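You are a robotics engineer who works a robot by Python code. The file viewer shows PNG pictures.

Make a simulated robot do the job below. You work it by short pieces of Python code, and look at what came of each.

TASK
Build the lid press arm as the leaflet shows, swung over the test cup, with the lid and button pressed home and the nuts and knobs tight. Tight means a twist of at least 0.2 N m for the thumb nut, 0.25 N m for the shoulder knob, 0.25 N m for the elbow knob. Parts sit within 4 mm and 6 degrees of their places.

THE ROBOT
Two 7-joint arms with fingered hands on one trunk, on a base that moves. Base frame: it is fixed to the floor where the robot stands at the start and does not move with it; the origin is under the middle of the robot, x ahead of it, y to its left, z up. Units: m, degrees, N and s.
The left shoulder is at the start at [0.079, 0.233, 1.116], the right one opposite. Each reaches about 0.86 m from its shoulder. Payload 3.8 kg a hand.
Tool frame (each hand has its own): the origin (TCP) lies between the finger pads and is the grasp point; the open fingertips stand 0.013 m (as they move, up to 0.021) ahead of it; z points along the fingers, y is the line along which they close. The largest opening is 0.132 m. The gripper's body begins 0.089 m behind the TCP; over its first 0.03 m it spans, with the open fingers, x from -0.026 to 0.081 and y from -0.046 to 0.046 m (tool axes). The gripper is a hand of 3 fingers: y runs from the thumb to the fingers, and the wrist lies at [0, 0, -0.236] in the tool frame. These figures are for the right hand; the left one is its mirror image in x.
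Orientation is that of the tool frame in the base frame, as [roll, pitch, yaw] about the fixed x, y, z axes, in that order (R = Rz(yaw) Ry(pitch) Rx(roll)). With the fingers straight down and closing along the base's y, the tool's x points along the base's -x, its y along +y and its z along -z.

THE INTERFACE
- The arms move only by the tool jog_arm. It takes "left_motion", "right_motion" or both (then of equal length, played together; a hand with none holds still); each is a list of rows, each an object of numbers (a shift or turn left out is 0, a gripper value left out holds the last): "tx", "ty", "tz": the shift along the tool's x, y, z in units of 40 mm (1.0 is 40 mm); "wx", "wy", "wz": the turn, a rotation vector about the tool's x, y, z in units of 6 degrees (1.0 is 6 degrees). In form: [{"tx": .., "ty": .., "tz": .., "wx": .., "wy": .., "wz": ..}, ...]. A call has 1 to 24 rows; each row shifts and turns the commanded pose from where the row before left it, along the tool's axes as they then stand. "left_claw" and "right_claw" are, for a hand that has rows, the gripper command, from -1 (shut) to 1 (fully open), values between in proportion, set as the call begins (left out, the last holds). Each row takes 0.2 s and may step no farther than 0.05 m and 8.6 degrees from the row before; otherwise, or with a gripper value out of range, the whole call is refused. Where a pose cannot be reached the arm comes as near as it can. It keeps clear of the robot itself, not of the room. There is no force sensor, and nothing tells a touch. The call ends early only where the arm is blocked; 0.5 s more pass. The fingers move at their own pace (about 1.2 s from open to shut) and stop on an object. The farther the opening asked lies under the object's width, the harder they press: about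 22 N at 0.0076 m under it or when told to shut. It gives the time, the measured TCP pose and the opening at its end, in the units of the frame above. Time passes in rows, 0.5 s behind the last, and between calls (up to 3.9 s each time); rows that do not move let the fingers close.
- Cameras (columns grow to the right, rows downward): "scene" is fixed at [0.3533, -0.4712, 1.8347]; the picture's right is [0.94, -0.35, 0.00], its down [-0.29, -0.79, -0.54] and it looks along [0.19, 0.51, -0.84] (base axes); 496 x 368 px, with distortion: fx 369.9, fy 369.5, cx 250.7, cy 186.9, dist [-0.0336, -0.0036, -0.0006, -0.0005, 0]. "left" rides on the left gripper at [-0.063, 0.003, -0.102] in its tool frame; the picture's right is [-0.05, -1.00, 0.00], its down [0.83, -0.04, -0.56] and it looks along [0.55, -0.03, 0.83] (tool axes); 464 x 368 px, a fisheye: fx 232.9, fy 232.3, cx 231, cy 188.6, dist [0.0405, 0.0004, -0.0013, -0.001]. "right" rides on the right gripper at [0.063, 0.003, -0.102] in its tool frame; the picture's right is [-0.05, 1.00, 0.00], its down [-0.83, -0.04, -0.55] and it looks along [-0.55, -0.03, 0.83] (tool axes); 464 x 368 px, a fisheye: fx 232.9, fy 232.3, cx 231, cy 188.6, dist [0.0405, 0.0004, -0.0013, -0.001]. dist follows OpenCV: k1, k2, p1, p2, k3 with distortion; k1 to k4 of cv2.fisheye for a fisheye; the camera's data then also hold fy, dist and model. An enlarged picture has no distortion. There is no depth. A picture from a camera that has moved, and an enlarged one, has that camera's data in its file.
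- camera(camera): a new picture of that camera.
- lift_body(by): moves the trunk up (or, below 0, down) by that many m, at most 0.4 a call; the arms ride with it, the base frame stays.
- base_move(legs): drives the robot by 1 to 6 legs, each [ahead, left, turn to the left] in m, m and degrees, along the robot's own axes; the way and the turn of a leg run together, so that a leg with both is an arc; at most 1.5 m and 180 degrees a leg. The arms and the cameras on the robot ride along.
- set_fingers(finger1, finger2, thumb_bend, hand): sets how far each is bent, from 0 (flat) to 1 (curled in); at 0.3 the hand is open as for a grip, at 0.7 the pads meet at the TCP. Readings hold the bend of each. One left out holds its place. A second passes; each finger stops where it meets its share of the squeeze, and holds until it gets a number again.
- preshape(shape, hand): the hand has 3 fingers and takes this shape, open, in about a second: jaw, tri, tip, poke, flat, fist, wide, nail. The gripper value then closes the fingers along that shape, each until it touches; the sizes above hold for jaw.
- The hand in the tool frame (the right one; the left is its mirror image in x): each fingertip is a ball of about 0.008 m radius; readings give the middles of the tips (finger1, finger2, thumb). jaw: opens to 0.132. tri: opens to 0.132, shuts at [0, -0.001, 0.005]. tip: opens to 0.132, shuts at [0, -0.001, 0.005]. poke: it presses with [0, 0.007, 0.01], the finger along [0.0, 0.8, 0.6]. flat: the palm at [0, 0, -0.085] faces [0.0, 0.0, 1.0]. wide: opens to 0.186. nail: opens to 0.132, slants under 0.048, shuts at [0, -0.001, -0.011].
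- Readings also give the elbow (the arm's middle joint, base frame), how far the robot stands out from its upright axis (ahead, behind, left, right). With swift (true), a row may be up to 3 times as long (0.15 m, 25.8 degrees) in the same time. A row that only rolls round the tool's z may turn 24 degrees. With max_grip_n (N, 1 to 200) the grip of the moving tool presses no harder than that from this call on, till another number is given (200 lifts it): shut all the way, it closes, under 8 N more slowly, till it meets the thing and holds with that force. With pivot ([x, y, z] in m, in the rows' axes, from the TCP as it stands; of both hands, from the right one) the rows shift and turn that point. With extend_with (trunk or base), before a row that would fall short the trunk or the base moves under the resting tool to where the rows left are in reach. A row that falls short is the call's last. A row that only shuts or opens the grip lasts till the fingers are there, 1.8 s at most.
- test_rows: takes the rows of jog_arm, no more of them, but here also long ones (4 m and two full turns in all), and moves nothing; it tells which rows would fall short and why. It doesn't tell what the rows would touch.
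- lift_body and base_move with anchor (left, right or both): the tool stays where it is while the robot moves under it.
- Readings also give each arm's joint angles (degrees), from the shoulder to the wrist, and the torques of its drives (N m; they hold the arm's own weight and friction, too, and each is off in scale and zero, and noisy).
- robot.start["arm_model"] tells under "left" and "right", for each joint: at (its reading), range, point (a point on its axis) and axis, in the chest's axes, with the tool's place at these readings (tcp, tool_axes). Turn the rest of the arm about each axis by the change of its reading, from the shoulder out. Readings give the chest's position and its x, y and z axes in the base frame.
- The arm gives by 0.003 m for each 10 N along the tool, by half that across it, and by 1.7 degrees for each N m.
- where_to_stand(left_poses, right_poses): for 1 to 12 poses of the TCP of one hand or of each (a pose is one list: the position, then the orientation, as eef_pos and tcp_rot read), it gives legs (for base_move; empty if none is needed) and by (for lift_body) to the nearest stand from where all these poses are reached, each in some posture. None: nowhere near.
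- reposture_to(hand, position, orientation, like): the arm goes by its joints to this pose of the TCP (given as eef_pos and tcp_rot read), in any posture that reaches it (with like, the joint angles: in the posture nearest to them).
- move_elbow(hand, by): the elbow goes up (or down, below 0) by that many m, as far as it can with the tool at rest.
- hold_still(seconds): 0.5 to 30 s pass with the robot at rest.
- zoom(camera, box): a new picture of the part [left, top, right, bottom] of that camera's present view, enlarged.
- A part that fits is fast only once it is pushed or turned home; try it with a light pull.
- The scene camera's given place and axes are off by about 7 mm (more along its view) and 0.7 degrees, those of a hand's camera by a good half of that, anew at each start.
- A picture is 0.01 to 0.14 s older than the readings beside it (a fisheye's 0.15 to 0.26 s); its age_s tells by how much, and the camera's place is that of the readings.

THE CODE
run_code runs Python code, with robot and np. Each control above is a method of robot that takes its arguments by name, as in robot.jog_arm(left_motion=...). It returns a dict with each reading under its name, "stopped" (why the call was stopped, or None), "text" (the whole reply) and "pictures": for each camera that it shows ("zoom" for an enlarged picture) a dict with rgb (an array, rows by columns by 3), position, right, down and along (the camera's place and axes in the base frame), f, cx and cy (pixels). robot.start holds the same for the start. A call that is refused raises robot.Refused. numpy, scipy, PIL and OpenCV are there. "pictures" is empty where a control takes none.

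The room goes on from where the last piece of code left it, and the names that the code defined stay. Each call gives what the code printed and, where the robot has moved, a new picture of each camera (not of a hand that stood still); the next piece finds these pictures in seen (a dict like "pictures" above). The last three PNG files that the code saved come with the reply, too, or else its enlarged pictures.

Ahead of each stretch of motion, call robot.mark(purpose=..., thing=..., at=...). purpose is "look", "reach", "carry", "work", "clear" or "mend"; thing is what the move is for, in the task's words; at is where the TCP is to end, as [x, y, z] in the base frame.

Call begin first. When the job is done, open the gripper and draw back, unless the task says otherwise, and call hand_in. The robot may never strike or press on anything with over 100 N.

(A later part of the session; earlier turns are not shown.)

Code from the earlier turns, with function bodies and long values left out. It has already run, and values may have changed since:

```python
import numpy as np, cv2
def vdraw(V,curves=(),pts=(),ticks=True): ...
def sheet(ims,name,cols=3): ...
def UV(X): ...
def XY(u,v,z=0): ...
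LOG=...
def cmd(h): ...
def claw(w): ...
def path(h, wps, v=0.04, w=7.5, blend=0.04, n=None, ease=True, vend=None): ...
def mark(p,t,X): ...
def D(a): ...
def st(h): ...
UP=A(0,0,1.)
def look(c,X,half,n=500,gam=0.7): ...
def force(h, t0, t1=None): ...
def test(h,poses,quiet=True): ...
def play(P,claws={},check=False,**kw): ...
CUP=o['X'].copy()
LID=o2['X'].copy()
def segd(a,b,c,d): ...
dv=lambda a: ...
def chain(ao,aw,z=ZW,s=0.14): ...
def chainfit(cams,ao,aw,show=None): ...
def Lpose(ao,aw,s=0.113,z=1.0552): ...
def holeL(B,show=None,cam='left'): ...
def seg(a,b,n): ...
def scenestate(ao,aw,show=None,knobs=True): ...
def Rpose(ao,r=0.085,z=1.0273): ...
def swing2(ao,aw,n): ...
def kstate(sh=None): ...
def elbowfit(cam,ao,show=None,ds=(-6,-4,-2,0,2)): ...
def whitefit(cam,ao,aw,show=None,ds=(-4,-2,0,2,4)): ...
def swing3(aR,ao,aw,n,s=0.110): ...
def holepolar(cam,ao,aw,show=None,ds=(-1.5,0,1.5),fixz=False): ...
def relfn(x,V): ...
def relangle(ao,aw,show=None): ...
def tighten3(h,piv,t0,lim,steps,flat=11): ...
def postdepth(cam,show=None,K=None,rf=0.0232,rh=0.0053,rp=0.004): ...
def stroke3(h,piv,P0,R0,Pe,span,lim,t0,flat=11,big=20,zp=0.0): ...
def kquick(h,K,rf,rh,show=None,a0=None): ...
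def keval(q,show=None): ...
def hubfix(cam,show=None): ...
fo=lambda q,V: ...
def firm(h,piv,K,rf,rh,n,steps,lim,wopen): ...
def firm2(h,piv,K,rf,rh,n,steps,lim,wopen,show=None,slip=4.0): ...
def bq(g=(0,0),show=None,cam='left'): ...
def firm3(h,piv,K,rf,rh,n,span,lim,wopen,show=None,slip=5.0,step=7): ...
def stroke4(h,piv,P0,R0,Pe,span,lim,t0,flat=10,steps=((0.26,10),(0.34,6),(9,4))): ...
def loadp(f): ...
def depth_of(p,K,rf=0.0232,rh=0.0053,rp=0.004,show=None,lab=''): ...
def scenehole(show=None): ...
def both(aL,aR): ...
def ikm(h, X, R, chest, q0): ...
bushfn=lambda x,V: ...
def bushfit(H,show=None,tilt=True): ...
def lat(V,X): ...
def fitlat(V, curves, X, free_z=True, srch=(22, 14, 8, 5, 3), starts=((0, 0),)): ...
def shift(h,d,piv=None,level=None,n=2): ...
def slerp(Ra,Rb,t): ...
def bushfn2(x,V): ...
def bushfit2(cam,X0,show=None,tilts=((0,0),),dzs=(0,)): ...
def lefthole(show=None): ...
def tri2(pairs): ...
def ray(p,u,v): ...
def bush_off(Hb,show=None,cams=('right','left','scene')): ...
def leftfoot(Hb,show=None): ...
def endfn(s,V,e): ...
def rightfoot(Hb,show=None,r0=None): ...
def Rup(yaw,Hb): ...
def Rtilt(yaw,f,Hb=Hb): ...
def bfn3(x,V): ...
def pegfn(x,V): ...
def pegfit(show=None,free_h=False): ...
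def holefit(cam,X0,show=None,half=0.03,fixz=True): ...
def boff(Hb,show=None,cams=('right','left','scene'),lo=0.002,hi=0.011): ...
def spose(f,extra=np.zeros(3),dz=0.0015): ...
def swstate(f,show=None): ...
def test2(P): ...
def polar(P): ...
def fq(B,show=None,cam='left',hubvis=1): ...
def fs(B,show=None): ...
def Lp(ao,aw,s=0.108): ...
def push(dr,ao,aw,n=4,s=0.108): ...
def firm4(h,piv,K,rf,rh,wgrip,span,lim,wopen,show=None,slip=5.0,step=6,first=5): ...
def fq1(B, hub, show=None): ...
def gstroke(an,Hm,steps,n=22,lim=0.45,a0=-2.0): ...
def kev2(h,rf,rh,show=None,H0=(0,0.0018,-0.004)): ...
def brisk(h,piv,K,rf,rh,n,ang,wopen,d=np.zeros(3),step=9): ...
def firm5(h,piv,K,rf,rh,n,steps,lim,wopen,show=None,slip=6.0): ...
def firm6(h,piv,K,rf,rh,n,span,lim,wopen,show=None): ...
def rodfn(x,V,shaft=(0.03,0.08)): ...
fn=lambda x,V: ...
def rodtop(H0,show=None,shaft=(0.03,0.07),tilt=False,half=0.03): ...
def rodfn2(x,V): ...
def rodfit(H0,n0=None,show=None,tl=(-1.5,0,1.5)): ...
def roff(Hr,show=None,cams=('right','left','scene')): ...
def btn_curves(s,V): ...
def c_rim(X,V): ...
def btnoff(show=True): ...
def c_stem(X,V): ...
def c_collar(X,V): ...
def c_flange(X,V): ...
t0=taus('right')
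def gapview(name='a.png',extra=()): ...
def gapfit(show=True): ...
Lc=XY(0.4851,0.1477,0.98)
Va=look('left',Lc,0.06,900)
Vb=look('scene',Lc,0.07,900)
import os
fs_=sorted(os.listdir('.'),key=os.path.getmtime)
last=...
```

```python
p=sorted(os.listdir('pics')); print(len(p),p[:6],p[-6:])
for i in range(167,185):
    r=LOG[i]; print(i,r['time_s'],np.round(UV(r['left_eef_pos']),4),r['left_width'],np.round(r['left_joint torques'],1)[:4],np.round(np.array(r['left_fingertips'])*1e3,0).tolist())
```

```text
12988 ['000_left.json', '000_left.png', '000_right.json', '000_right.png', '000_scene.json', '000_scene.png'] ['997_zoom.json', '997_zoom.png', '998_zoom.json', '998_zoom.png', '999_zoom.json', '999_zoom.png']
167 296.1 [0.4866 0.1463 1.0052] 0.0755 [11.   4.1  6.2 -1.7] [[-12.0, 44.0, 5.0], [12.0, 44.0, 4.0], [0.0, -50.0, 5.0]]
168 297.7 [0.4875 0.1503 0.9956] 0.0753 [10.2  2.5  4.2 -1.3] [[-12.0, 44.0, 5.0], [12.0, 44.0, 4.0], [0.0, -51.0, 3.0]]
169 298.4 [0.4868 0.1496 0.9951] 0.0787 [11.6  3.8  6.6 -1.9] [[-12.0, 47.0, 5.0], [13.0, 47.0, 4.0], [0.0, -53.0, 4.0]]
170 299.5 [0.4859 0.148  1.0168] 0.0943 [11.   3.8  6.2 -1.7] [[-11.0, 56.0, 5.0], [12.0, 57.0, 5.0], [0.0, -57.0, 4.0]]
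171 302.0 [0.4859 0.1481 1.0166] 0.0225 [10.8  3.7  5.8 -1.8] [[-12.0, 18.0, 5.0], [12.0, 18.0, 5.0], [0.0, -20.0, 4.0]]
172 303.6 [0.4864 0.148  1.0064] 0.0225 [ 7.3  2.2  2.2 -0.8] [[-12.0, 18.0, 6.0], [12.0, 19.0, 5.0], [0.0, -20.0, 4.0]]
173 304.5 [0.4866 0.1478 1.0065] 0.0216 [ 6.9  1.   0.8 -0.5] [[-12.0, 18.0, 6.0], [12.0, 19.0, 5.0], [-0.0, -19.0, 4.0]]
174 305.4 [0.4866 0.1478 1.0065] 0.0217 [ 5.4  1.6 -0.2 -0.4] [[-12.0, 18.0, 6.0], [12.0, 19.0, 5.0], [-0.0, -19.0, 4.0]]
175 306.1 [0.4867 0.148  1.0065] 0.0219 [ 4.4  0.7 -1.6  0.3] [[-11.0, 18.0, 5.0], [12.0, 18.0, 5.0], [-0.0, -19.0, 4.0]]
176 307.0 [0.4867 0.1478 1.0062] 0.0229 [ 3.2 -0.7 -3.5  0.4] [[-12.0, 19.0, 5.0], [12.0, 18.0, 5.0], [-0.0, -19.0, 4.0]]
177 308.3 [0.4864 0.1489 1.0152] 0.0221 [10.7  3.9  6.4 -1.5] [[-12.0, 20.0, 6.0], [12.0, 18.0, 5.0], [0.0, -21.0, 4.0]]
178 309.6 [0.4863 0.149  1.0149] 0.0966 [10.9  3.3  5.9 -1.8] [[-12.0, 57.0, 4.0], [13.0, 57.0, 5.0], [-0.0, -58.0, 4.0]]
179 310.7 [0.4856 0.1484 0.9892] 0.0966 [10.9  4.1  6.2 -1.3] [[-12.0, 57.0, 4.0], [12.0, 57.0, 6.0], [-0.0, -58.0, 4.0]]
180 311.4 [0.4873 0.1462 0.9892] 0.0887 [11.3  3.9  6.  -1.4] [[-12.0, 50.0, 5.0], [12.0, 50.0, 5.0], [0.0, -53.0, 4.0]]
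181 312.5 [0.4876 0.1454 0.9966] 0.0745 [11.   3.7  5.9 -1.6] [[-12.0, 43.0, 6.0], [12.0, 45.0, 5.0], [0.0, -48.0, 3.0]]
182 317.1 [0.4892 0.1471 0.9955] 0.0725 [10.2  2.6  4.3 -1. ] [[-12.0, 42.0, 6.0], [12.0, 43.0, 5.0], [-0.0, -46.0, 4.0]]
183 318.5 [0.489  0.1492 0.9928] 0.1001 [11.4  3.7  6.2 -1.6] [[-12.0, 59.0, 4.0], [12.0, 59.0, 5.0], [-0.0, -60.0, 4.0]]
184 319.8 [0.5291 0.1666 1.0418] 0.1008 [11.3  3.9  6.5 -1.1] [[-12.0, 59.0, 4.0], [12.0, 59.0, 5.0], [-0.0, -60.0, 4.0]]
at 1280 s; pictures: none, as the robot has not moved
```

```python
import json
print(open('pics/997_zoom.json').read()[:600])
idx=[]
for f in p:
    if f.endswith('_left.json'):
        j=json.load(open('pics/'+f)); idx.append((int(f.split('_')[0]),j))
idx.sort(key=lambda a:a[0])
for n,j in idx:
    q=UV(j['position'])
    if np.hypot(q[0]-0.547,q[1]-0.13)<0.02 and 1.08<q[2]<1.125: print(n,np.round(q,4))
```

```text
{"position": [0.7022, -0.0383, 1.1031], "right": [-0.8404, -0.5419, -0.0026], "down": [-0.4512, 0.6971, 0.5572], "along": [-0.3002, 0.4695, -0.8304], "f": 1731.0, "cx": -1124.5, "cy": 437.3, "age_s": 0.184}
1700 [0.5431 0.1231 1.1089]
1721 [0.5431 0.1231 1.1089]
1722 [0.5431 0.1231 1.1089]
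1724 [0.5431 0.1231 1.1089]
1730 [0.5431 0.1231 1.1089]
1731 [0.5431 0.1231 1.1089]
1733 [0.5445 0.1255 1.0982]
1749 [0.5445 0.1255 1.0982]
1750 [0.5445 0.1255 1.0982]
1756 [0.5445 0.1255 1.0982]
1773 [0.5432 0.1226 1.1091]
1786 [0.5432 0.1226 1.1091]
1792 [0.544  0.1227 1.1074]
1796 [0.5439 0.1229 1.1075]
1800 [0.5441 0.1229 1.1073]
1801 [0.5441 0.1229 1.1073]
1822 [0.5441 0.1241 1.0919]
1828 [0.5441 0.1241 1.0919]
1829 [0.5441 0.1241 1.0919]
1830 [0.5441 0.1241 1.0919]
1847 [0.5459 0.1212 1.0975]
1853 [0.5459 0.1212 1.0975]
1855 [0.5459 0.1212 1.0975]
1856 [0.5459 0.1212 1.0975]
at 1280 s; pictures: none, as the robot has not moved
```

```python
from PIL import Image, ImageDraw
rows=[]
for f in p:
    n=int(f.split('_')[0])
    if 1695<=n<=1875 and f.endswith('.json'):
        j=json.load(open('pics/'+f)); rows.append((n,f.split('_')[1][:-5],np.round(UV(j['position']),3),j['f']))
rows.sort(key=lambda a:a[0])
print(' | '.join('%d %s %s %.0f'%(n,k[0],'S' if q[2]>1.7 else 'z%.3f'%q[2],f) for n,k,q,f in rows))
```

```text
1695 s S 370 | 1696 z S 2777 | 1697 l z1.000 233 | 1697 r z1.155 233 | 1697 s S 370 | 1700 l z1.109 233 | 1701 z z1.109 1731 | 1702 z z1.109 1526 | 1703 z z1.109 1079 | 1704 z z1.109 1677 | 1705 z z1.109 1731 | 1706 z z1.109 1731 | 1707 r z1.155 233 | 1708 z z1.155 1731 | 1709 z z1.155 1731 | 1710 z z1.155 1731 | 1711 z z1.155 1731 | 1712 z z1.155 1731 | 1713 z z1.155 1731 | 1714 z z1.155 1731 | 1715 z z1.155 1731 | 1716 z z1.155 1068 | 1717 z z1.155 1731 | 1718 z z1.155 1378 | 1719 z z1.155 1731 | 1720 z z1.155 1731 | 1721 l z1.109 233 | 1722 l z1.109 233 | 1723 z z1.109 368 | 1724 l z1.109 233 | 1725 z z1.109 388 | 1726 r z1.155 233 | 1727 z z1.155 850 | 1728 s S 370 | 1729 z S 2722 | 1730 l z1.109 233 | 1730 r z1.155 233 | 1730 s S 370 | 1731 l z1.109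 233 | 1733 l z1.098 233 | 1734 z z1.098 1450 | 1735 z z1.098 1016 | 1736 z z1.098 1633 | 1737 z z1.098 1731 | 1738 z z1.098 1731 | 1739 r z1.155 233 | 1740 z z1.155 1731 | 1741 z z1.155 1731 | 1742 z z1.155 1731 | 1743 z z1.155 1731 | 1744 z z1.155 1731 | 1745 z z1.155 1731 | 1746 z z1.155 1731 | 1747 z z1.155 1070 | 1748 z z1.155 1731 | 1749 l z1.098 233 | 1750 l z1.098 233 | 1751 z z1.098 368 | 1752 r z1.155 233 | 1753 z z1.155 855 | 1754 s S 370 | 1755 z S 2722 | 1756 l z1.098 233 | 1756 r z1.155 233 | 1756 s S 370 | 1760 r z1.155 233 | 1761 z z1.155 1731 | 1762 z z1.155 1731 | 1763 z z1.155 1731 | 1764 z z1.155 1731 | 1765 z z1.155 1731 | 1766 z z1.155 1731 | 1767 z z1.155 1731 | 1768 z z1.155 1070 | 1769 z z1.155 1731 | 1770 r z1.155 233 | 1771 z z1.155 843 | 1773 l z1.109 233 | 1774 r z1.155 233 | 1775 z z1.155 1731 | 1776 z z1.155 1731 | 1777 z z1.155 1731 | 1778 z z1.155 1731 | 1779 z z1.155 1731 | 1780 z z1.155 1731 | 1781 z z1.155 1731 | 1782 z z1.155 1076 | 1783 z z1.155 1731 | 1784 r z1.155 233 | 1785 z z1.155 842 | 1786 l z1.109 233 | 1786 r z1.155 233 | 1786 s S 370 | 1787 r z1.155 233 | 1788 z z1.155 1087 | 1790 r z1.155 233 | 1791 z z1.155 1096 | 1792 l z1.107 233 | 1794 r z1.156 233 | 1795 z z1.156 1096 | 1796 l z1.108 233 | 1798 r z1.154 233 | 1799 z z1.154 1091 | 1800 l z1.107 233 | 1801 l z1.107 233 | 1801 r z1.154 233 | 1801 s S 370 | 1803 r z1.154 233 | 1804 z z1.154 1091 | 1806 r z1.154 233 | 1807 z z1.154 1731 | 1808 z z1.154 1731 | 1809 z z1.154 1731 | 1810 z z1.154 1731 | 1811 z z1.154 1731 | 1812 z z1.154 1731 | 1813 z z1.154 1731 | 1814 z z1.154 1068 | 1815 z z1.154 1731 | 1816 r z1.154 233 | 1817 z z1.154 845 | 1818 r z1.154 233 | 1819 z z1.154 1089 | 1822 l z1.092 233 | 1823 z z1.092 1361 | 1824 z z1.092 1005 | 1825 z z1.092 1588 | 1826 z z1.092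 1731 | 1827 z z1.092 1731 | 1828 l z1.092 233 | 1829 l z1.092 233 | 1830 l z1.092 233 | 1830 r z1.154 233 | 1830 s S 370 | 1833 r z1.154 233 | 1834 z z1.154 1731 | 1835 z z1.154 1731 | 1836 z z1.154 1731 | 1837 z z1.154 1731 | 1838 z z1.154 1731 | 1839 z z1.154 1731 | 1840 z z1.154 1731 | 1841 z z1.154 1071 | 1842 z z1.154 1731 | 1843 r z1.154 233 | 1844 z z1.154 1094 | 1845 r z1.154 233 | 1846 z z1.154 1697 | 1847 l z1.098 233 | 1848 z z1.098 1428 | 1849 z z1.098 1012 | 1850 z z1.098 1624 | 1851 z z1.098 1731 | 1852 z z1.098 1731 | 1853 l z1.098 233 | 1854 z z1.098 365 | 1855 l z1.098 233 | 1855 r z1.154 233 | 1855 s S 370 | 1856 l z1.098 233 | 1857 z z1.098 339 | 1858 r z1.154 233 | 1859 z z1.154 808 | 1860 s S 370 | 1861 z S 2631 | 1868 l z1.000 233 | 1869 z z1.000 1731 | 1870 z z1.000 1731 | 1871 z z1.000 1731 | 1872 z z1.000 1447 | 1873 z z1.000 1606 | 1874 z z1.000 1015 | 1875 z z1.000 1630
at 1280 s; pictures: none, as the robot has not moved
```

```python
ims=[]
for n in (1785,1788,1804,1819,1844,1859):
    im=Image.open('pics/%d_zoom.png'%n).convert('RGB'); 
    a=(np.asarray(im)/255.)**0.7; im=Image.fromarray((a*255).astype(np.uint8)).resize((640,int(640*im.size[1]/im.size[0])))
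    ImageDraw.Draw(im).text((5,5),str(n),fill=(255,255,0)); ims.append(im)
H=max(i.size[1] for i in ims)
S=Image.new('RGB',(1920,2*H))
for k,i in enumerate(ims): S.paste(i,((k%3)*640,(k//3)*H))
S.save('a.png')
```

```text
at 1280 s; pictures: a.png
```

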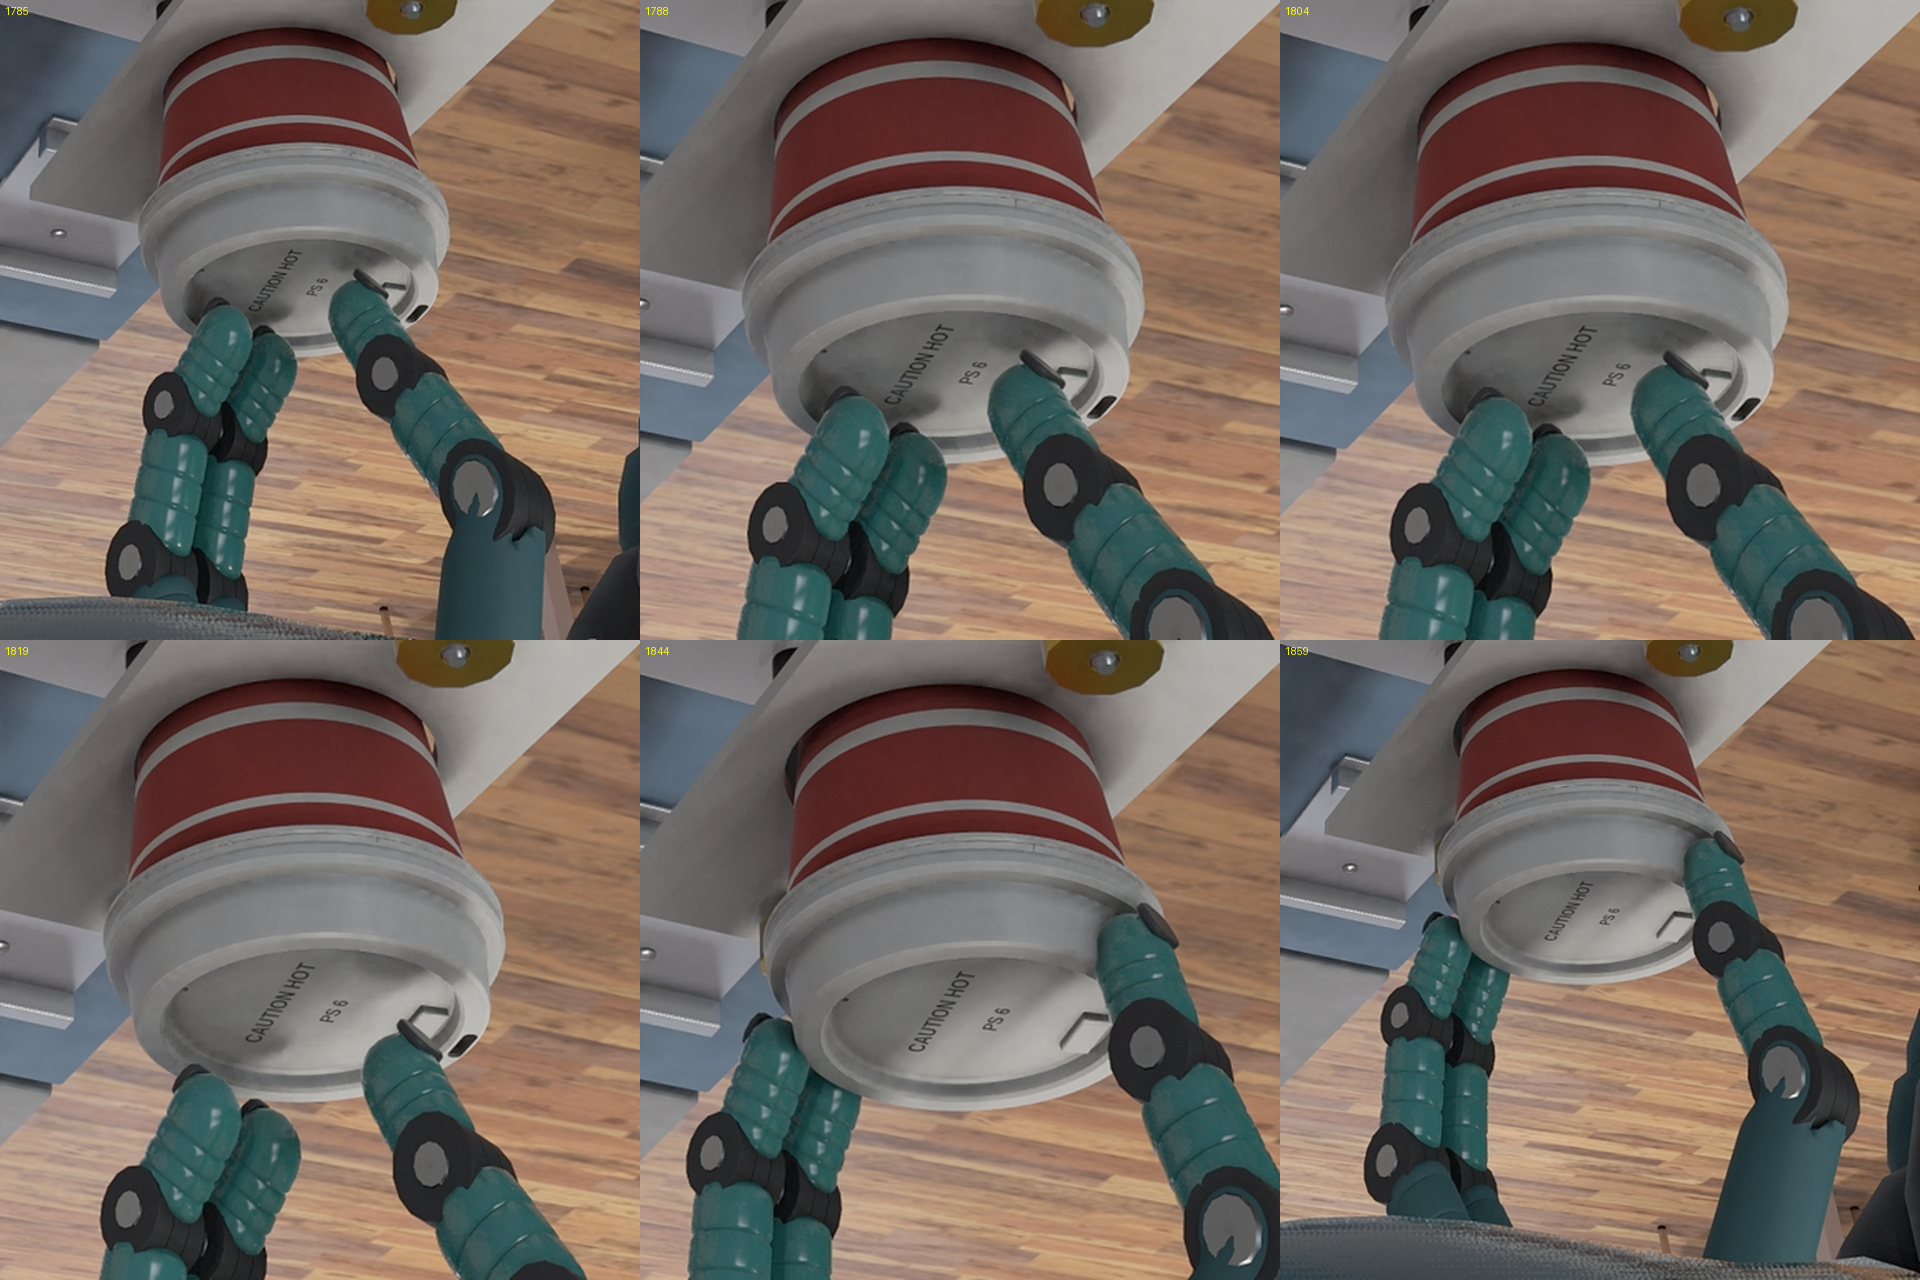

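```python
from scipy.ndimage import gaussian_filter1d as gf1
for n in (1727,1753,1771,1785,1788,1791,1795,1799,1804,1817,1819,1844,1859):
    im=np.asarray(Image.open('pics/%d_zoom.png'%n).convert('RGB')).astype(float); j=json.load(open('pics/%d_zoom.json'%n))
    Hh,Ww=im.shape[:2]; out=[]
    for c in (0.44,0.47,0.50):
        c0=int(Ww*c); col=im[:int(Hh*0.4),c0-4:c0+5].mean(1); red=(col[:,0]-col[:,1])/(col[:,0]+col[:,1]+1)
        g=gf1(red,1.0); th=0.5*np.percentile(g,80)
        e=[i+(th-g[i])/(g[i+1]-g[i]) for i in range(len(g)-1) if (g[i]-th)*(g[i+1]-th)<0]
        e=e[-5:]
        if len(e)==5: out.append((e[4]-(e[2]+e[3])/2)/((e[2]+e[3])/2-(e[0]+e[1])/2))
    print(n,im.shape[:2],np.round(out,3))
```

```text
1727 (464, 464) [0.564 0.567 0.568]
1753 (464, 464) [0.566 0.567 0.57 ]
1771 (464, 464) [0.38  0.38  0.381]
1785 (464, 464) [0.349 0.348 0.347]
1788 (464, 464) [0.349 0.35  0.349]
1791 (464, 464) [0.306 0.309 0.307]
1795 (464, 464) [0.305 0.307 0.305]
1799 (464, 464) [0.307 0.31  0.308]
1804 (464, 464) [0.305 0.306 0.305]
1817 (464, 464) [0.313 0.312 0.31 ]
1819 (464, 464) [0.313 0.313 0.312]
1844 (464, 464) [0.311 0.314 0.317]
1859 (464, 464) [0.312 0.312 0.313]
at 1280 s; pictures: none, as the robot has not moved
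```

```python
Xc,Rc=cmd('right')
Xd=Xc-UP*0.0052+XY(0.0005,0.0003,0)
mark('work','red button',Xd)
play({'right':[(Xc+(Xd-Xc)*0.6,Rc),(Xd,Rc)]})
print(force('right',t0))
Xu=Xd+UP*0.05
mark('clear','red button',Xu)
play({'right':[(Xd,Rc),(Xd+UP*0.001,Rc),(Xd+UP*0.008,Rc),(Xd+UP*0.028,Rc),(Xu,Rc)]},{'right':claw(0.075)})
st('right')
Vl=gapfit(False)
Va=look('left',XY(0.4846,0.1475,1.06),0.09,900); Vb=look('right',XY(0.52,0.04,1.06),0.17,900)
sheet([vdraw(Va),vdraw(Vb)],'a.png',2)
```

```text
(array([ 0.3, -0.8,  1.8]), 0.13)
right t 1283.5 uvz [0.4841 0.1478 1.1781] rpy [-179.9   -0.   160. ] | meas-cmd mm [-1.   1.   1.1] deg [-0.05  0.04 -0.04] | w 0.0739
   q [149.4, 38.0, -76.0, 79.5, 126.3, -104.1, 22.4] tau [17.57, 3.16, 2.72, -3.19, -0.15, 0.09, -0.03] elbow [ 0.469 -0.138  1.325] tips [[12.2, 44.9, 5.2], [-11.6, 44.8, 4.6], [-0.3, -47.5, 3.9]]
collar lat,z [-0.67 -0.02] 0.72  stem lat -0.05 gap 0.20 0.45
at 1283 s; pictures: scene, right, a.png
```

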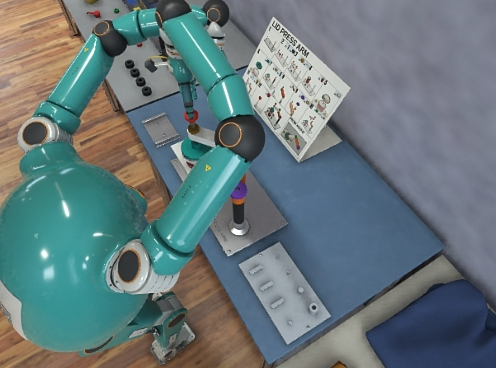

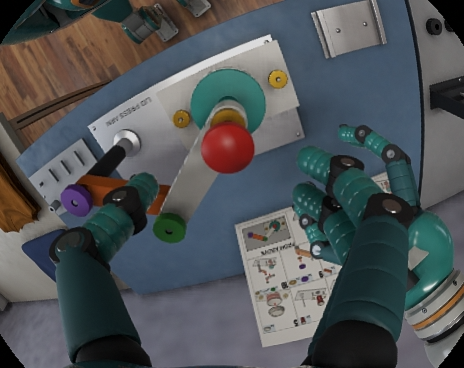

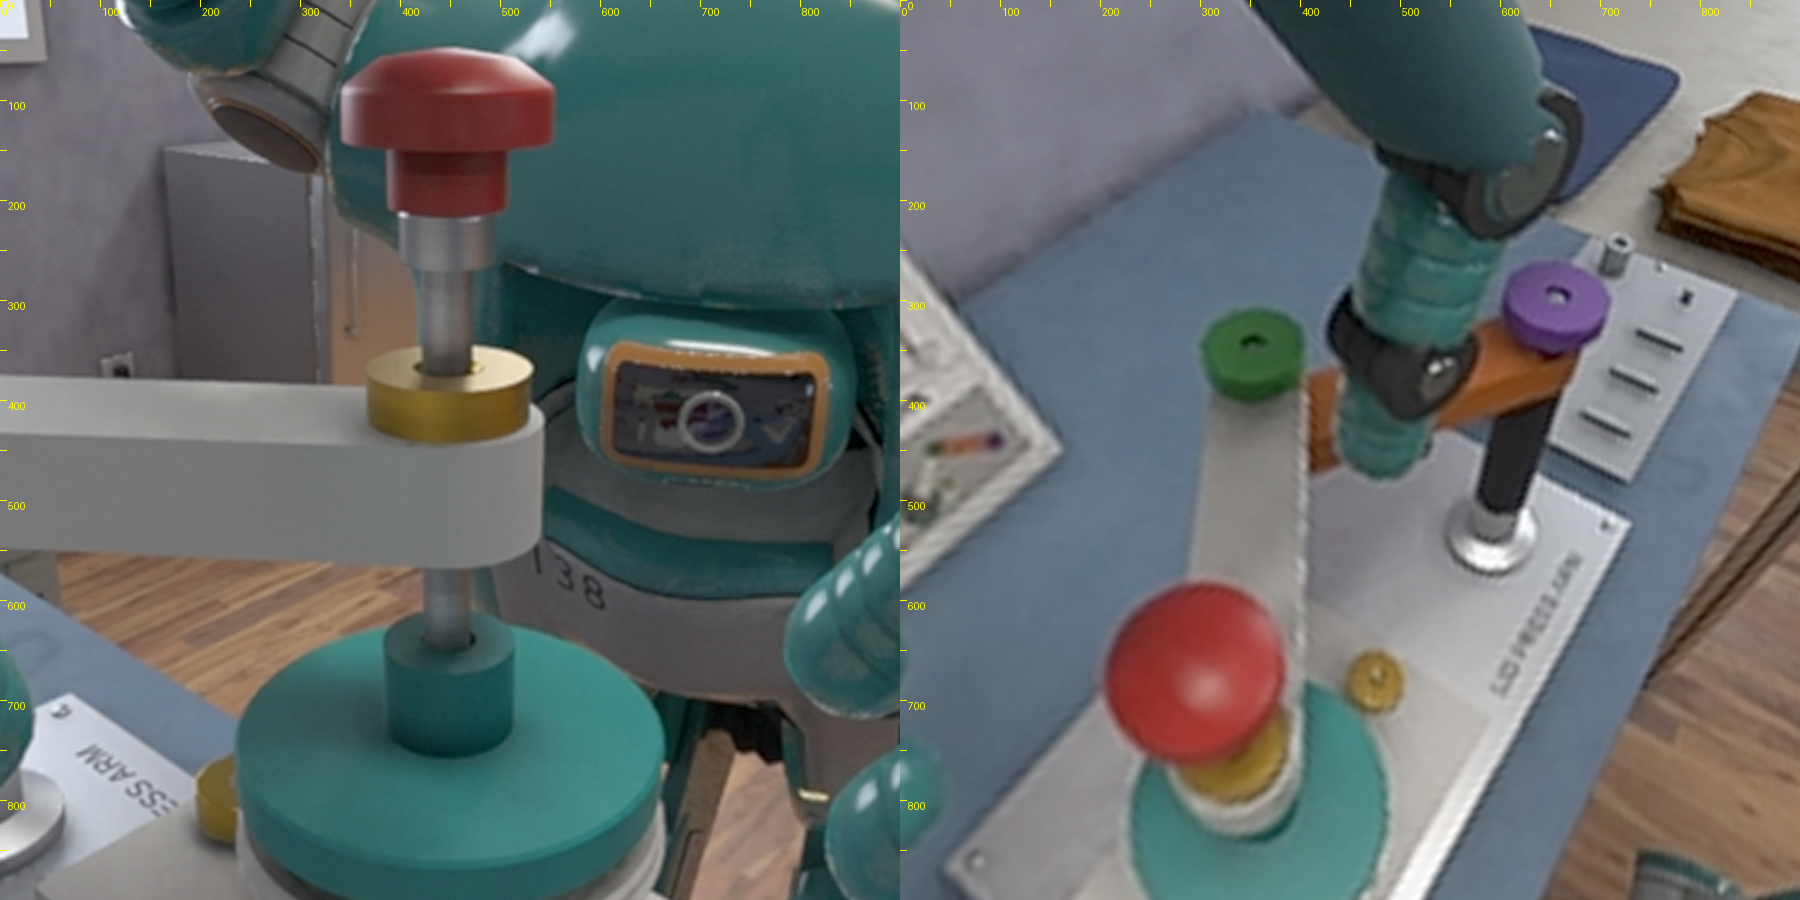

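```python
def rows_near(u,v,z0,z1,rad=0.02):
    last=None; out=[]
    for i,r in enumerate(LOG):
        if 'left_eef_pos' not in r: continue
        for h in ('left','right'):
            q=UV(r[h+'_eef_pos'])
            if np.hypot(q[0]-u,q[1]-v)<rad and z0<q[2]<z1 and (h,r['time_s'])!=last:
                last=(h,r['time_s'])
                out.append('%d %s t%.0f z%.3f y%.0f w%.1f T%.2f'%(i,h[0],r['time_s'],q[2],r[h+'_tcp_rot'][2],r[h+'_width']*1e3,r[h+'_joint torques'][6]))
    return out
print('PURPLE'); print(' | '.join(rows_near(0.4938,-0.083,1.04,1.072)))
```

```text
PURPLE
216 r t371 z1.053 y-169 w24.8 T-0.03 | 241 r t414 z1.058 y-117 w22.9 T0.03 | 242 r t414 z1.054 y-117 w22.9 T-0.01 | 243 r t416 z1.054 y-117 w49.8 T-0.02 | 246 l t420 z1.071 y1 w39.8 T-0.03 | 247 l t421 z1.069 y1 w39.8 T0.05 | 248 l t422 z1.066 y1 w40.3 T0.01 | 249 l t422 z1.063 y1 w40.6 T-0.05 | 250 l t424 z1.064 y-89 w40.9 T-0.16 | 251 l t426 z1.063 y30 w40.6 T-0.11 | 252 l t427 z1.063 y30 w43.8 T-0.01 | 253 l t431 z1.062 y1 w57.1 T-0.12 | 254 l t432 z1.063 y1 w40.4 T-0.06 | 255 l t436 z1.062 y31 w39.0 T-0.04 | 256 l t437 z1.062 y31 w44.0 T-0.04 | 257 l t440 z1.061 y1 w57.2 T-0.09 | 258 l t442 z1.061 y1 w40.3 T-0.06 | 259 l t446 z1.061 y31 w38.1 T-0.05 | 260 l t446 z1.062 y31 w42.4 T0.04 | 261 l t450 z1.063 y1 w57.2 T-0.08 | 262 l t452 z1.062 y1 w39.2 T0.00 | 263 l t455 z1.061 y151 w38.6 T-0.15 | 264 l t455 z1.061 y121 w38.6 T-0.13 | 265 l t456 z1.062 y91 w38.5 T-0.13 | 266 l t457 z1.060 y61 w38.2 T-0.10 | 267 l t458 z1.060 y31 w38.2 T-0.10 | 268 l t459 z1.060 y31 w57.2 T-0.09 | 269 l t462 z1.061 y-89 w57.2 T-0.08 | 270 l t464 z1.059 y-89 w39.7 T-0.06 | 271 l t465 z1.060 y-109 w39.4 T-0.05 | 272 l t466 z1.059 y-129 w39.3 T-0.13 | 273 l t467 z1.059 y-149 w39.3 T-0.13 | 274 l t467 z1.059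 y-169 w39.2 T-0.15 | 275 l t468 z1.059 y171 w39.2 T-0.15 | 276 l t469 z1.058 y151 w39.2 T-0.16 | 277 l t470 z1.058 y151 w56.9 T0.00 | 283 r t482 z1.059 y-87 w61.3 T-0.04 | 284 r t482 z1.058 y-87 w61.3 T0.02 | 285 r t484 z1.058 y-87 w39.8 T-0.05 | 286 r t485 z1.061 y-117 w36.8 T0.01 | 287 r t486 z1.061 y-137 w36.1 T0.08 | 288 r t504 z1.058 y-157 w34.2 T0.12 | 289 r t506 z1.059 y-177 w34.2 T0.17 | 290 r t507 z1.057 y-177 w57.6 T-0.04 | 291 r t508 z1.056 y-117 w57.7 T0.00 | 292 r t509 z1.059 y-115 w57.7 T0.00 | 293 r t510 z1.059 y-115 w57.7 T-0.02 | 294 r t511 z1.059 y-115 w57.7 T-0.03 | 295 r t512 z1.062 y-115 w37.1 T0.00 | 296 r t513 z1.061 y-140 w37.4 T0.06 | 297 r t514 z1.061 y-154 w37.1 T0.28 | 298 r t515 z1.061 y-170 w39.5 T-0.09 | 299 r t516 z1.060 y176 w37.0 T0.17 | 300 r t517 z1.061 y160 w38.1 T0.14 | 301 r t518 z1.058 y160 w57.5 T-0.03 | 302 r t520 z1.058 y-69 w57.5 T-0.03 | 303 r t521 z1.057 y-65 w57.5 T-0.02 | 304 r t522 z1.060 y-65 w35.0 T0.14 | 305 r t524 z1.060 y-94 w34.3 T0.36 | 306 r t525 z1.060 y-124 w31.3 T0.32 | 307 r t526 z1.062 y-146 w27.5 T-0.07 | 308 r t526 z1.062 y-164 w24.8 T0.35 | 309 r t527 z1.071 y-166 w15.2 T0.31 | 313 l t534 z1.060 y-114 w61.4 T-0.05 | 314 l t535 z1.057 y-114 w61.4 T0.03 | 315 l t537 z1.057 y-114 w39.5 T-0.03 | 316 l t537 z1.057 y-120 w39.3 T-0.80 | 317 l t538 z1.057 y-117 w43.5 T-0.11 | 412 r t864 z1.062 y135 w63.2 T-0.01 | 413 r t865 z1.059 y136 w63.2 T-0.03 | 414 r t866 z1.060 y136 w36.4 T0.03 | 415 r t867 z1.059 y124 w35.3 T-0.02 | 416 r t868 z1.058 y114 w36.1 T-0.04 | 417 r t868 z1.057 y106 w36.8 T0.03 | 418 r t870 z1.058 y99 w35.8 T-0.02 | 419 r t870 z1.057 y93 w36.7 T0.12 | 420 r t871 z1.060 y88 w34.7 T0.01 | 421 r t871 z1.060 y83 w34.7 T-0.03 | 422 r t872 z1.059 y78 w34.7 T0.02 | 423 r t872 z1.060 y73 w35.9 T-0.09 | 424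 r t873 z1.059 y68 w36.6 T0.04 | 425 r t874 z1.059 y70 w41.8 T-0.01 | 426 r t876 z1.059 y-139 w60.9 T-0.02 | 427 r t877 z1.058 y-138 w51.3 T-0.03 | 428 r t878 z1.058 y-138 w40.3 T-0.05 | 429 r t879 z1.059 y-158 w34.7 T0.11 | 430 r t880 z1.058 y-178 w36.8 T0.12 | 431 r t881 z1.058 y170 w34.1 T0.08 | 432 r t881 z1.059 y159 w36.5 T-0.04 | 433 r t883 z1.059 y139 w33.9 T0.15 | 434 r t884 z1.059 y126 w35.6 T-0.05 | 435 r t884 z1.058 y114 w34.6 T-0.06 | 436 r t885 z1.057 y94 w35.1 T0.21 | 437 r t886 z1.058 y82 w35.4 T0.00 | 438 r t886 z1.058 y70 w36.3 T-0.01 | 439 r t887 z1.058 y66 w34.3 T0.12 | 440 r t888 z1.058 y68 w62.2 T0.00 | 441 r t890 z1.057 y112 w57.5 T0.06 | 442 r t890 z1.059 y112 w57.5 T-0.09 | 443 r t892 z1.059 y112 w39.8 T0.03 | 444 r t892 z1.059 y105 w39.7 T0.38 | 445 r t893 z1.059 y96 w38.1 T0.01 | 446 r t893 z1.060 y88 w36.4 T-0.03 | 447 r t894 z1.060 y80 w35.1 T0.28 | 448 r t895 z1.061 y81 w58.7 T-0.03 | 449 r t896 z1.056 y83 w51.4 T-0.03 | 450 r t897 z1.056 y83 w39.4 T-0.02 | 451 r t898 z1.056 y78 w39.5 T0.40 | 452 r t898 z1.057 y76 w39.3 T0.49 | 453 r t899 z1.057 y72 w36.0 T-0.24 | 454 r t900 z1.056 y74 w59.3 T-0.06 | 455 r t901 z1.057 y90 w55.5 T0.02 | 456 r t902 z1.057 y88 w51.2 T0.02 | 457 r t903 z1.057 y88 w40.2 T-0.02 | 458 r t904 z1.057 y84 w40.2 T0.29 | 459 r t904 z1.058 y82 w39.8 T0.45 | 460 r t905 z1.057 y84 w39.8 T0.22 | 461 r t906 z1.058 y83 w59.5 T-0.01 | 498 r t980 z1.064 y109 w61.8 T-0.01 | 499 r t981 z1.056 y109 w54.7 T-0.03 | 500 r t981 z1.058 y109 w55.5 T0.00 | 501 r t983 z1.058 y109 w40.0 T-0.06 | 502 r t983 z1.058 y106 w40.0 T0.35 | 503 r t984 z1.055 y104 w40.0 T0.44 | 504 r t984 z1.055 y106 w39.7 T0.10 | 505 r t986 z1.055 y105 w59.6 T0.00 | 506 r t989 z1.059 y-100 w59.6 T-0.03 | 507 r t990 z1.059 y-101 w54.4 T0.03 | 508 r t997 z1.057 y-101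 w54.8 T-0.05 | 509 r t998 z1.057 y-101 w40.0 T-0.04 | 510 r t999 z1.057 y-104 w40.0 T0.28 | 511 r t1000 z1.057 y-104 w40.0 T0.40 | 512 r t1000 z1.057 y-104 w39.9 T0.33 | 513 r t1003 z1.058 y-106 w58.9 T-0.01 | 514 r t1004 z1.058 y-99 w49.4 T0.05 | 515 r t1005 z1.057 y-99 w40.2 T-0.03 | 516 r t1006 z1.057 y-103 w40.2 T0.31 | 517 r t1006 z1.057 y-102 w40.2 T0.28 | 518 r t1007 z1.057 y-102 w40.2 T0.28 | 519 r t1009 z1.057 y-103 w59.1 T-0.04 | 520 r t1010 z1.057 y-103 w130.9 T-0.01 | 521 r t1011 z1.058 y-100 w80.0 T-0.02 | 522 r t1012 z1.058 y-100 w54.2 T-0.03 | 523 r t1013 z1.056 y-100 w39.2 T-0.06 | 524 r t1014 z1.056 y-103 w39.2 T0.27 | 525 r t1014 z1.058 y-105 w39.2 T0.47 | 526 r t1015 z1.057 y-107 w39.2 T0.56 | 527 r t1018 z1.058 y-108 w59.5 T-0.01 | 663 r t1234 z1.057 y145 w59.2 T-0.05 | 664 r t1235 z1.056 y145 w59.2 T-0.07 | 665 r t1236 z1.055 y145 w39.7 T0.02 | 666 r t1237 z1.056 y145 w38.8 T0.02 | 667 r t1238 z1.056 y142 w38.7 T0.26 | 668 r t1239 z1.055 y138 w38.3 T0.44 | 669 r t1239 z1.055 y136 w38.3 T0.55 | 670 r t1242 z1.056 y135 w54.1 T0.07
at 1283 s; pictures: none, as the robot has not moved
```

```python
print('GREEN'); print(' | '.join(rows_near(0.5685,0.0357,1.065,1.095,0.06)))
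```

```text
GREEN
330 r t559 z1.075 y164 w17.9 T0.02 | 331 r t561 z1.068 y164 w18.0 T-0.03 | 332 r t562 z1.069 y164 w47.9 T0.00 | 337 r t575 z1.084 y137 w29.4 T0.00 | 352 r t599 z1.091 y1 w31.2 T0.01 | 353 r t599 z1.090 y1 w30.6 T-0.06 | 354 r t600 z1.089 y1 w31.2 T-0.06 | 355 r t604 z1.087 y31 w31.5 T-0.03 | 356 r t604 z1.088 y31 w34.3 T-0.05 | 357 r t608 z1.088 y1 w51.1 T0.02 | 358 r t609 z1.089 y1 w51.1 T-0.06 | 359 r t611 z1.089 y1 w32.2 T-0.02 | 360 r t615 z1.089 y31 w31.5 T0.01 | 361 r t616 z1.089 y31 w50.7 T-0.07 | 362 r t620 z1.089 y2 w50.9 T-0.04 | 363 r t620 z1.089 y1 w50.9 T-0.03 | 364 r t621 z1.089 y1 w32.4 T0.04 | 365 r t625 z1.089 y31 w32.0 T0.05 | 366 r t626 z1.089 y32 w50.6 T-0.01 | 367 r t630 z1.090 y1 w50.7 T0.00 | 368 r t631 z1.088 y1 w50.7 T-0.01 | 369 r t632 z1.088 y1 w32.4 T-0.04 | 370 r t636 z1.087 y91 w32.5 T-0.08 | 371 r t637 z1.086 y31 w31.3 T-0.01 | 372 r t637 z1.085 y31 w35.4 T-0.01 | 373 r t641 z1.084 y1 w51.1 T0.08 | 374 r t642 z1.084 y3 w51.1 T0.03 | 375 r t643 z1.084 y3 w32.3 T0.02 | 376 r t645 z1.083 y-57 w32.1 T-0.03 | 377 r t646 z1.083 y-87 w32.1 T-0.03 | 378 r t646 z1.084 y-117 w30.4 T0.08 | 379 r t647 z1.086 y-132 w27.9 T0.04 | 380 r t648 z1.087 y-147 w26.7 T0.09 | 381 r t649 z1.087 y-162 w26.5 T0.09 | 382 r t650 z1.087 y-177 w26.5 T0.14 | 383 r t650 z1.087 y175 w26.4 T0.09 | 384 r t651 z1.086 y160 w26.3 T0.15 | 385 r t652 z1.087 y152 w26.2 T0.20 | 386 r t653 z1.087 y147 w26.3 T0.21 | 387 r t654 z1.087 y142 w26.2 T0.24 | 388 r t655 z1.086 y138 w26.2 T0.25 | 389 r t655 z1.086 y133 w26.0 T0.26 | 390 r t656 z1.087 y128 w26.0 T0.27 | 391 r t657 z1.086 y123 w25.9 T0.21 | 392 r t682 z1.088 y111 w26.8 T0.54 | 393 r t741 z1.085 y111 w25.2 T0.25 | 462 r t909 z1.088 y80 w55.6 T-0.01 | 463 r t910 z1.085 y79 w40.5 T0.01 | 464 r t911 z1.084 y79 w39.0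 T-0.04 | 465 r t918 z1.084 y79 w38.2 T-0.05 | 466 r t925 z1.084 y79 w29.1 T0.02 | 467 r t926 z1.085 y75 w25.7 T0.19 | 468 r t928 z1.085 y69 w25.2 T0.17 | 469 r t932 z1.084 y62 w24.8 T0.24 | 470 r t936 z1.084 y58 w24.9 T0.21 | 471 r t939 z1.083 y60 w24.6 T0.02 | 472 r t940 z1.084 y59 w49.1 T-0.01 | 473 r t942 z1.084 y-150 w50.6 T-0.06 | 474 r t943 z1.084 y-149 w43.0 T-0.04 | 475 r t944 z1.084 y-149 w32.4 T0.01 | 476 r t945 z1.085 y-159 w28.3 T0.13 | 477 r t946 z1.085 y-168 w26.7 T0.21 | 478 r t946 z1.085 y-178 w26.9 T0.22 | 479 r t947 z1.084 y172 w25.9 T0.29 | 480 r t948 z1.084 y166 w25.7 T0.28 | 481 r t948 z1.085 y160 w25.7 T0.26 | 482 r t949 z1.084 y154 w25.7 T0.41 | 483 r t951 z1.084 y156 w25.6 T0.22 | 484 r t952 z1.083 y156 w49.6 T0.00 | 485 r t953 z1.081 y133 w49.6 T-0.08 | 486 r t954 z1.081 y133 w49.6 T-0.07 | 487 r t956 z1.080 y133 w31.5 T-0.03 | 488 r t956 z1.080 y129 w31.3 T0.19 | 489 r t957 z1.080 y126 w31.2 T0.27 | 490 r t957 z1.080 y124 w31.1 T0.36 | 491 r t957 z1.079 y121 w31.1 T0.29 | 492 r t959 z1.081 y120 w49.3 T0.00 | 493 r t961 z1.083 y71 w49.3 T-0.03 | 494 r t962 z1.083 y71 w36.2 T0.02 | 495 r t963 z1.083 y71 w36.9 T0.00 | 496 r t972 z1.082 y71 w37.7 T-0.01 | 497 r t977 z1.082 y71 w55.0 T-0.04 | 506 l t989 z1.090 y-107 w55.1 T0.04 | 507 l t990 z1.082 y-109 w47.1 T0.01 | 508 l t997 z1.084 y-109 w48.6 T0.02 | 509 l t998 z1.084 y-109 w31.6 T-0.01 | 510 l t999 z1.084 y-109 w31.6 T-0.07 | 511 l t1000 z1.084 y-109 w31.6 T0.02 | 512 l t1000 z1.084 y-109 w31.6 T-0.09 | 513 l t1003 z1.084 y-109 w49.4 T-0.03 | 514 l t1004 z1.085 y-109 w41.0 T0.04 | 515 l t1005 z1.085 y-109 w31.2 T-0.04 | 516 l t1006 z1.085 y-113 w31.1 T-0.45 | 517 l t1006 z1.085 y-116 w31.0 T-0.71 | 518 l t1007 z1.086 y-119 w30.4 T-0.69 | 519 l t1009 z1.086 y-120 w49.5 T-0.03 | 520 l t1010 z1.086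 y-120 w49.5 T-0.03 | 521 l t1011 z1.086 y-120 w49.5 T-0.06 | 522 l t1012 z1.086 y-120 w49.5 T-0.03 | 523 l t1013 z1.086 y-120 w49.5 T-0.07 | 524 l t1014 z1.086 y-120 w49.5 T0.02 | 525 l t1014 z1.086 y-120 w49.5 T-0.05 | 526 l t1015 z1.086 y-120 w49.5 T0.01 | 527 l t1018 z1.086 y-120 w49.5 T-0.02 | 528 r t1022 z1.087 y-109 w59.5 T0.01 | 529 r t1023 z1.085 y-109 w39.3 T-0.03 | 530 r t1024 z1.084 y-109 w39.7 T-0.01 | 531 r t1034 z1.084 y-109 w40.1 T-0.01 | 532 r t1039 z1.084 y-109 w40.3 T0.01 | 533 r t1040 z1.085 y-109 w56.6 T0.01 | 576 r t1112 z1.085 y68 w55.2 T0.03 | 577 r t1114 z1.085 y68 w55.2 T-0.01 | 578 r t1115 z1.085 y68 w40.3 T-0.01 | 579 r t1116 z1.084 y68 w40.3 T-0.03 | 580 r t1119 z1.084 y68 w40.8 T0.02 | 581 r t1120 z1.085 y68 w41.2 T-0.03 | 582 r t1121 z1.084 y68 w42.8 T-0.04 | 583 r t1123 z1.083 y68 w41.9 T-0.01 | 584 r t1124 z1.084 y68 w41.2 T0.04 | 585 r t1125 z1.085 y84 w40.7 T0.00 | 586 r t1126 z1.084 y84 w33.1 T-0.04 | 587 r t1127 z1.086 y80 w29.1 T0.15 | 588 r t1130 z1.085 y81 w26.4 T-0.01 | 589 r t1132 z1.085 y81 w39.8 T0.04 | 590 r t1134 z1.082 y140 w48.7 T-0.08 | 591 r t1134 z1.081 y143 w48.7 T-0.04 | 592 r t1135 z1.081 y143 w32.5 T-0.03 | 593 r t1136 z1.082 y138 w29.7 T0.16 | 594 r t1137 z1.081 y131 w28.4 T0.11 | 595 r t1137 z1.081 y133 w28.0 T-0.04 | 596 r t1139 z1.082 y133 w46.2 T0.01 | 597 r t1140 z1.082 y144 w45.8 T-0.06 | 598 r t1141 z1.082 y144 w32.6 T-0.05 | 599 r t1141 z1.081 y140 w31.2 T0.11 | 600 r t1142 z1.082 y135 w31.0 T0.33 | 601 r t1142 z1.081 y134 w31.0 T0.24 | 602 r t1143 z1.081 y136 w31.0 T0.11 | 603 r t1144 z1.081 y135 w45.2 T-0.06 | 604 r t1145 z1.081 y144 w45.2 T-0.03 | 605 r t1146 z1.081 y145 w31.6 T-0.07 | 606 r t1147 z1.081 y145 w27.1 T-0.09 | 607 r t1151 z1.082 y141 w25.6 T0.06 | 608 r t1151 z1.082 y137 w25.6 T0.28 | 609 r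 t1152 z1.082 y134 w25.5 T0.38 | 610 r t1153 z1.080 y133 w46.8 T-0.01 | 611 r t1154 z1.082 y146 w46.8 T-0.01 | 612 r t1156 z1.080 y145 w30.5 T-0.19 | 613 r t1165 z1.079 y146 w30.9 T-0.03 | 614 r t1168 z1.081 y146 w29.3 T0.00 | 615 r t1169 z1.082 y146 w27.0 T0.00 | 616 r t1169 z1.082 y142 w26.5 T0.22 | 617 r t1170 z1.082 y140 w26.5 T0.34 | 618 r t1170 z1.081 y137 w26.5 T0.36 | 619 r t1171 z1.081 y140 w26.2 T0.15 | 620 r t1173 z1.081 y139 w51.0 T-0.05 | 621 r t1173 z1.082 y146 w51.0 T0.01 | 622 r t1175 z1.081 y146 w31.2 T-0.05 | 623 r t1176 z1.083 y146 w27.6 T0.00 | 624 r t1177 z1.083 y141 w27.6 T0.20 | 625 r t1180 z1.081 y140 w27.0 T0.03 | 626 r t1181 z1.081 y140 w47.5 T-0.01 | 627 r t1182 z1.081 y144 w47.5 T0.00 | 628 r t1183 z1.081 y144 w30.9 T-0.02 | 629 r t1185 z1.082 y144 w27.3 T-0.03 | 630 r t1186 z1.081 y137 w26.8 T0.24 | 631 r t1189 z1.081 y136 w25.1 T0.01 | 632 r t1190 z1.081 y136 w47.6 T0.02 | 633 r t1191 z1.080 y142 w47.8 T-0.03 | 634 r t1193 z1.080 y142 w28.7 T-0.04 | 635 r t1193 z1.081 y137 w27.7 T0.21 | 636 r t1194 z1.081 y133 w28.2 T0.19 | 637 r t1195 z1.081 y128 w26.3 T0.03 | 638 r t1196 z1.083 y124 w24.1 T-0.03 | 639 r t1197 z1.083 y121 w23.7 T0.19 | 640 r t1197 z1.082 y116 w23.0 T-0.01 | 641 r t1198 z1.082 y113 w22.0 T0.12 | 642 r t1198 z1.082 y109 w21.4 T0.27 | 643 r t1200 z1.082 y109 w20.4 T0.27 | 644 r t1201 z1.081 y108 w48.8 T-0.03 | 645 r t1203 z1.082 y114 w31.4 T-0.09 | 646 r t1210 z1.081 y114 w30.6 T-0.01 | 647 r t1213 z1.082 y114 w30.6 T-0.05 | 648 r t1216 z1.080 y114 w30.6 T-0.07 | 649 r t1221 z1.082 y118 w39.4 T0.02 | 650 r t1222 z1.083 y118 w29.8 T-0.03 | 651 r t1223 z1.083 y118 w29.8 T0.01 | 652 r t1224 z1.081 y101 w29.3 T0.21 | 653 r t1225 z1.082 y100 w43.8 T-0.03 | 654 r t1226 z1.082 y118 w43.8 T-0.03 | 655 r t1227 z1.082 y118 w30.5 T0.01 |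 656 r t1228 z1.082 y118 w30.8 T0.00 | 657 r t1228 z1.082 y115 w30.8 T0.25 | 658 r t1229 z1.082 y113 w30.8 T0.37 | 659 r t1229 z1.082 y110 w30.9 T0.36 | 660 r t1230 z1.082 y108 w30.8 T0.45 | 661 r t1230 z1.081 y105 w30.7 T0.14 | 662 r t1232 z1.082 y104 w43.6 T-0.08
at 1283 s; pictures: none, as the robot has not moved
```

```python
for v in (0.225,0.07):
    o=rows_near(0.485,v,0.90,0.96,0.025); print(v,len(o)); print(' | '.join(o[-26:]))
```

```text
0.225 56
67 l t124 z0.947 y41 w35.2 T-0.04 | 68 l t127 z0.947 y9 w35.3 T0.03 | 69 l t128 z0.947 y9 w17.5 T-0.02 | 70 l t129 z0.946 y-31 w17.0 T-0.12 | 71 l t130 z0.947 y-71 w17.1 T0.00 | 72 l t131 z0.946 y-111 w17.0 T-0.03 | 73 l t132 z0.948 y-151 w16.6 T-0.17 | 74 l t133 z0.947 y169 w16.6 T-0.45 | 75 l t133 z0.947 y163 w16.7 T-0.31 | 76 l t134 z0.947 y163 w16.7 T-0.27 | 77 l t134 z0.946 y158 w16.3 T-0.20 | 78 l t136 z0.947 y158 w34.4 T0.01 | 79 l t136 z0.946 y170 w34.4 T-0.04 | 80 l t137 z0.947 y170 w18.8 T-0.01 | 81 l t138 z0.946 y165 w18.8 T-0.28 | 82 l t139 z0.946 y160 w18.8 T-0.14 | 83 l t139 z0.946 y155 w18.6 T-0.21 | 84 l t140 z0.945 y149 w18.6 T-0.29 | 85 l t140 z0.945 y143 w18.5 T-0.30 | 86 l t141 z0.945 y137 w18.5 T-0.26 | 87 l t142 z0.946 y131 w18.6 T-0.38 | 88 l t142 z0.946 y116 w18.6 T-0.45 | 89 l t143 z0.946 y102 w17.6 T-0.38 | 90 l t144 z0.947 y86 w17.1 T-0.26 | 91 l t145 z0.947 y71 w16.7 T-0.47 | 92 l t146 z0.947 y71 w40.0 T-0.03
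0.07 56
128 r t214 z0.946 y-167 w36.0 T-0.03 | 129 r t215 z0.946 y-167 w35.7 T-0.01 | 130 r t216 z0.947 y-167 w16.0 T-0.03 | 131 r t217 z0.947 y178 w11.2 T0.04 | 132 r t219 z0.946 y178 w36.6 T-0.02 | 133 r t219 z0.946 y-152 w36.3 T0.01 | 134 r t245 z0.945 y-152 w36.4 T-0.03 | 135 r t246 z0.944 y-153 w25.5 T-0.01 | 136 r t247 z0.944 y-164 w21.4 T0.11 | 137 r t247 z0.944 y-176 w20.5 T0.11 | 138 r t248 z0.946 y172 w18.1 T0.01 | 139 r t250 z0.945 y160 w15.3 T-0.01 | 140 r t250 z0.946 y148 w17.1 T0.05 | 141 r t251 z0.947 y148 w36.3 T-0.04 | 142 r t252 z0.945 y-172 w36.3 T-0.06 | 143 r t253 z0.946 y-172 w36.2 T0.05 | 144 r t254 z0.946 y-172 w15.3 T0.07 | 145 r t255 z0.946 y172 w13.0 T-0.11 | 146 r t256 z0.946 y172 w41.1 T-0.03 | 149 l t265 z0.946 y-99 w36.0 T-0.08 | 150 l t266 z0.946 y-99 w36.0 T-0.01 | 151 l t267 z0.946 y-99 w19.5 T-0.04 | 152 l t268 z0.947 y-113 w19.2 T-0.31 | 153 l t268 z0.947 y-125 w19.4 T-0.44 | 154 l t269 z0.946 y-137 w18.8 T-0.28 | 155 l t270 z0.948 y-137 w40.4 T-0.01
at 1283 s; pictures: none, as the robot has not moved
```

```python
Xr,Rr=cmd('right'); Xl,Rl=cmd('left')
XR=XY(0.50,-0.24,1.19); XL=XY(0.54,0.37,1.16)
wr=[(XY(0.485,0.09,1.20),Rr),(XR,D(168))]
wl=[(XY(0.585,0.27,1.125),slerp(Rl,D(205),0.4)),(XL,D(200))]
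Pr=path('right',wr,n=11); Pl=path('left',wl,n=11)
print(len(Pr),len(Pl),test('right',Pr),test('left',Pl))
print(np.round([UV(q[0]) for q in Pl],3))
```

```text
right hand would fall short: row 10, 11 (row 10: joint 1, 6 at its end (1 is at the shoulder); short by 0.019 m and 0.0 degrees; another posture of the arm reaches the last pose; with extend_with the robot looks for a place from which the rows are in reach)
right fingertips at the last pose, as now bent (base frame): [[0.525, -0.097, 1.185], [0.549, -0.098, 1.185], [0.535, -0.189, 1.186]]
11 11 False True
[[0.574 0.228 1.079]
 [0.577 0.239 1.09 ]
 [0.58  0.253 1.106]
 [0.581 0.269 1.119]
 [0.577 0.284 1.129]
 [0.573 0.298 1.135]
 [0.565 0.315 1.141]
 [0.556 0.333 1.147]
 [0.548 0.352 1.154]
 [0.542 0.365 1.158]
 [0.54  0.37  1.16 ]]
at 1283 s; pictures: scene
```

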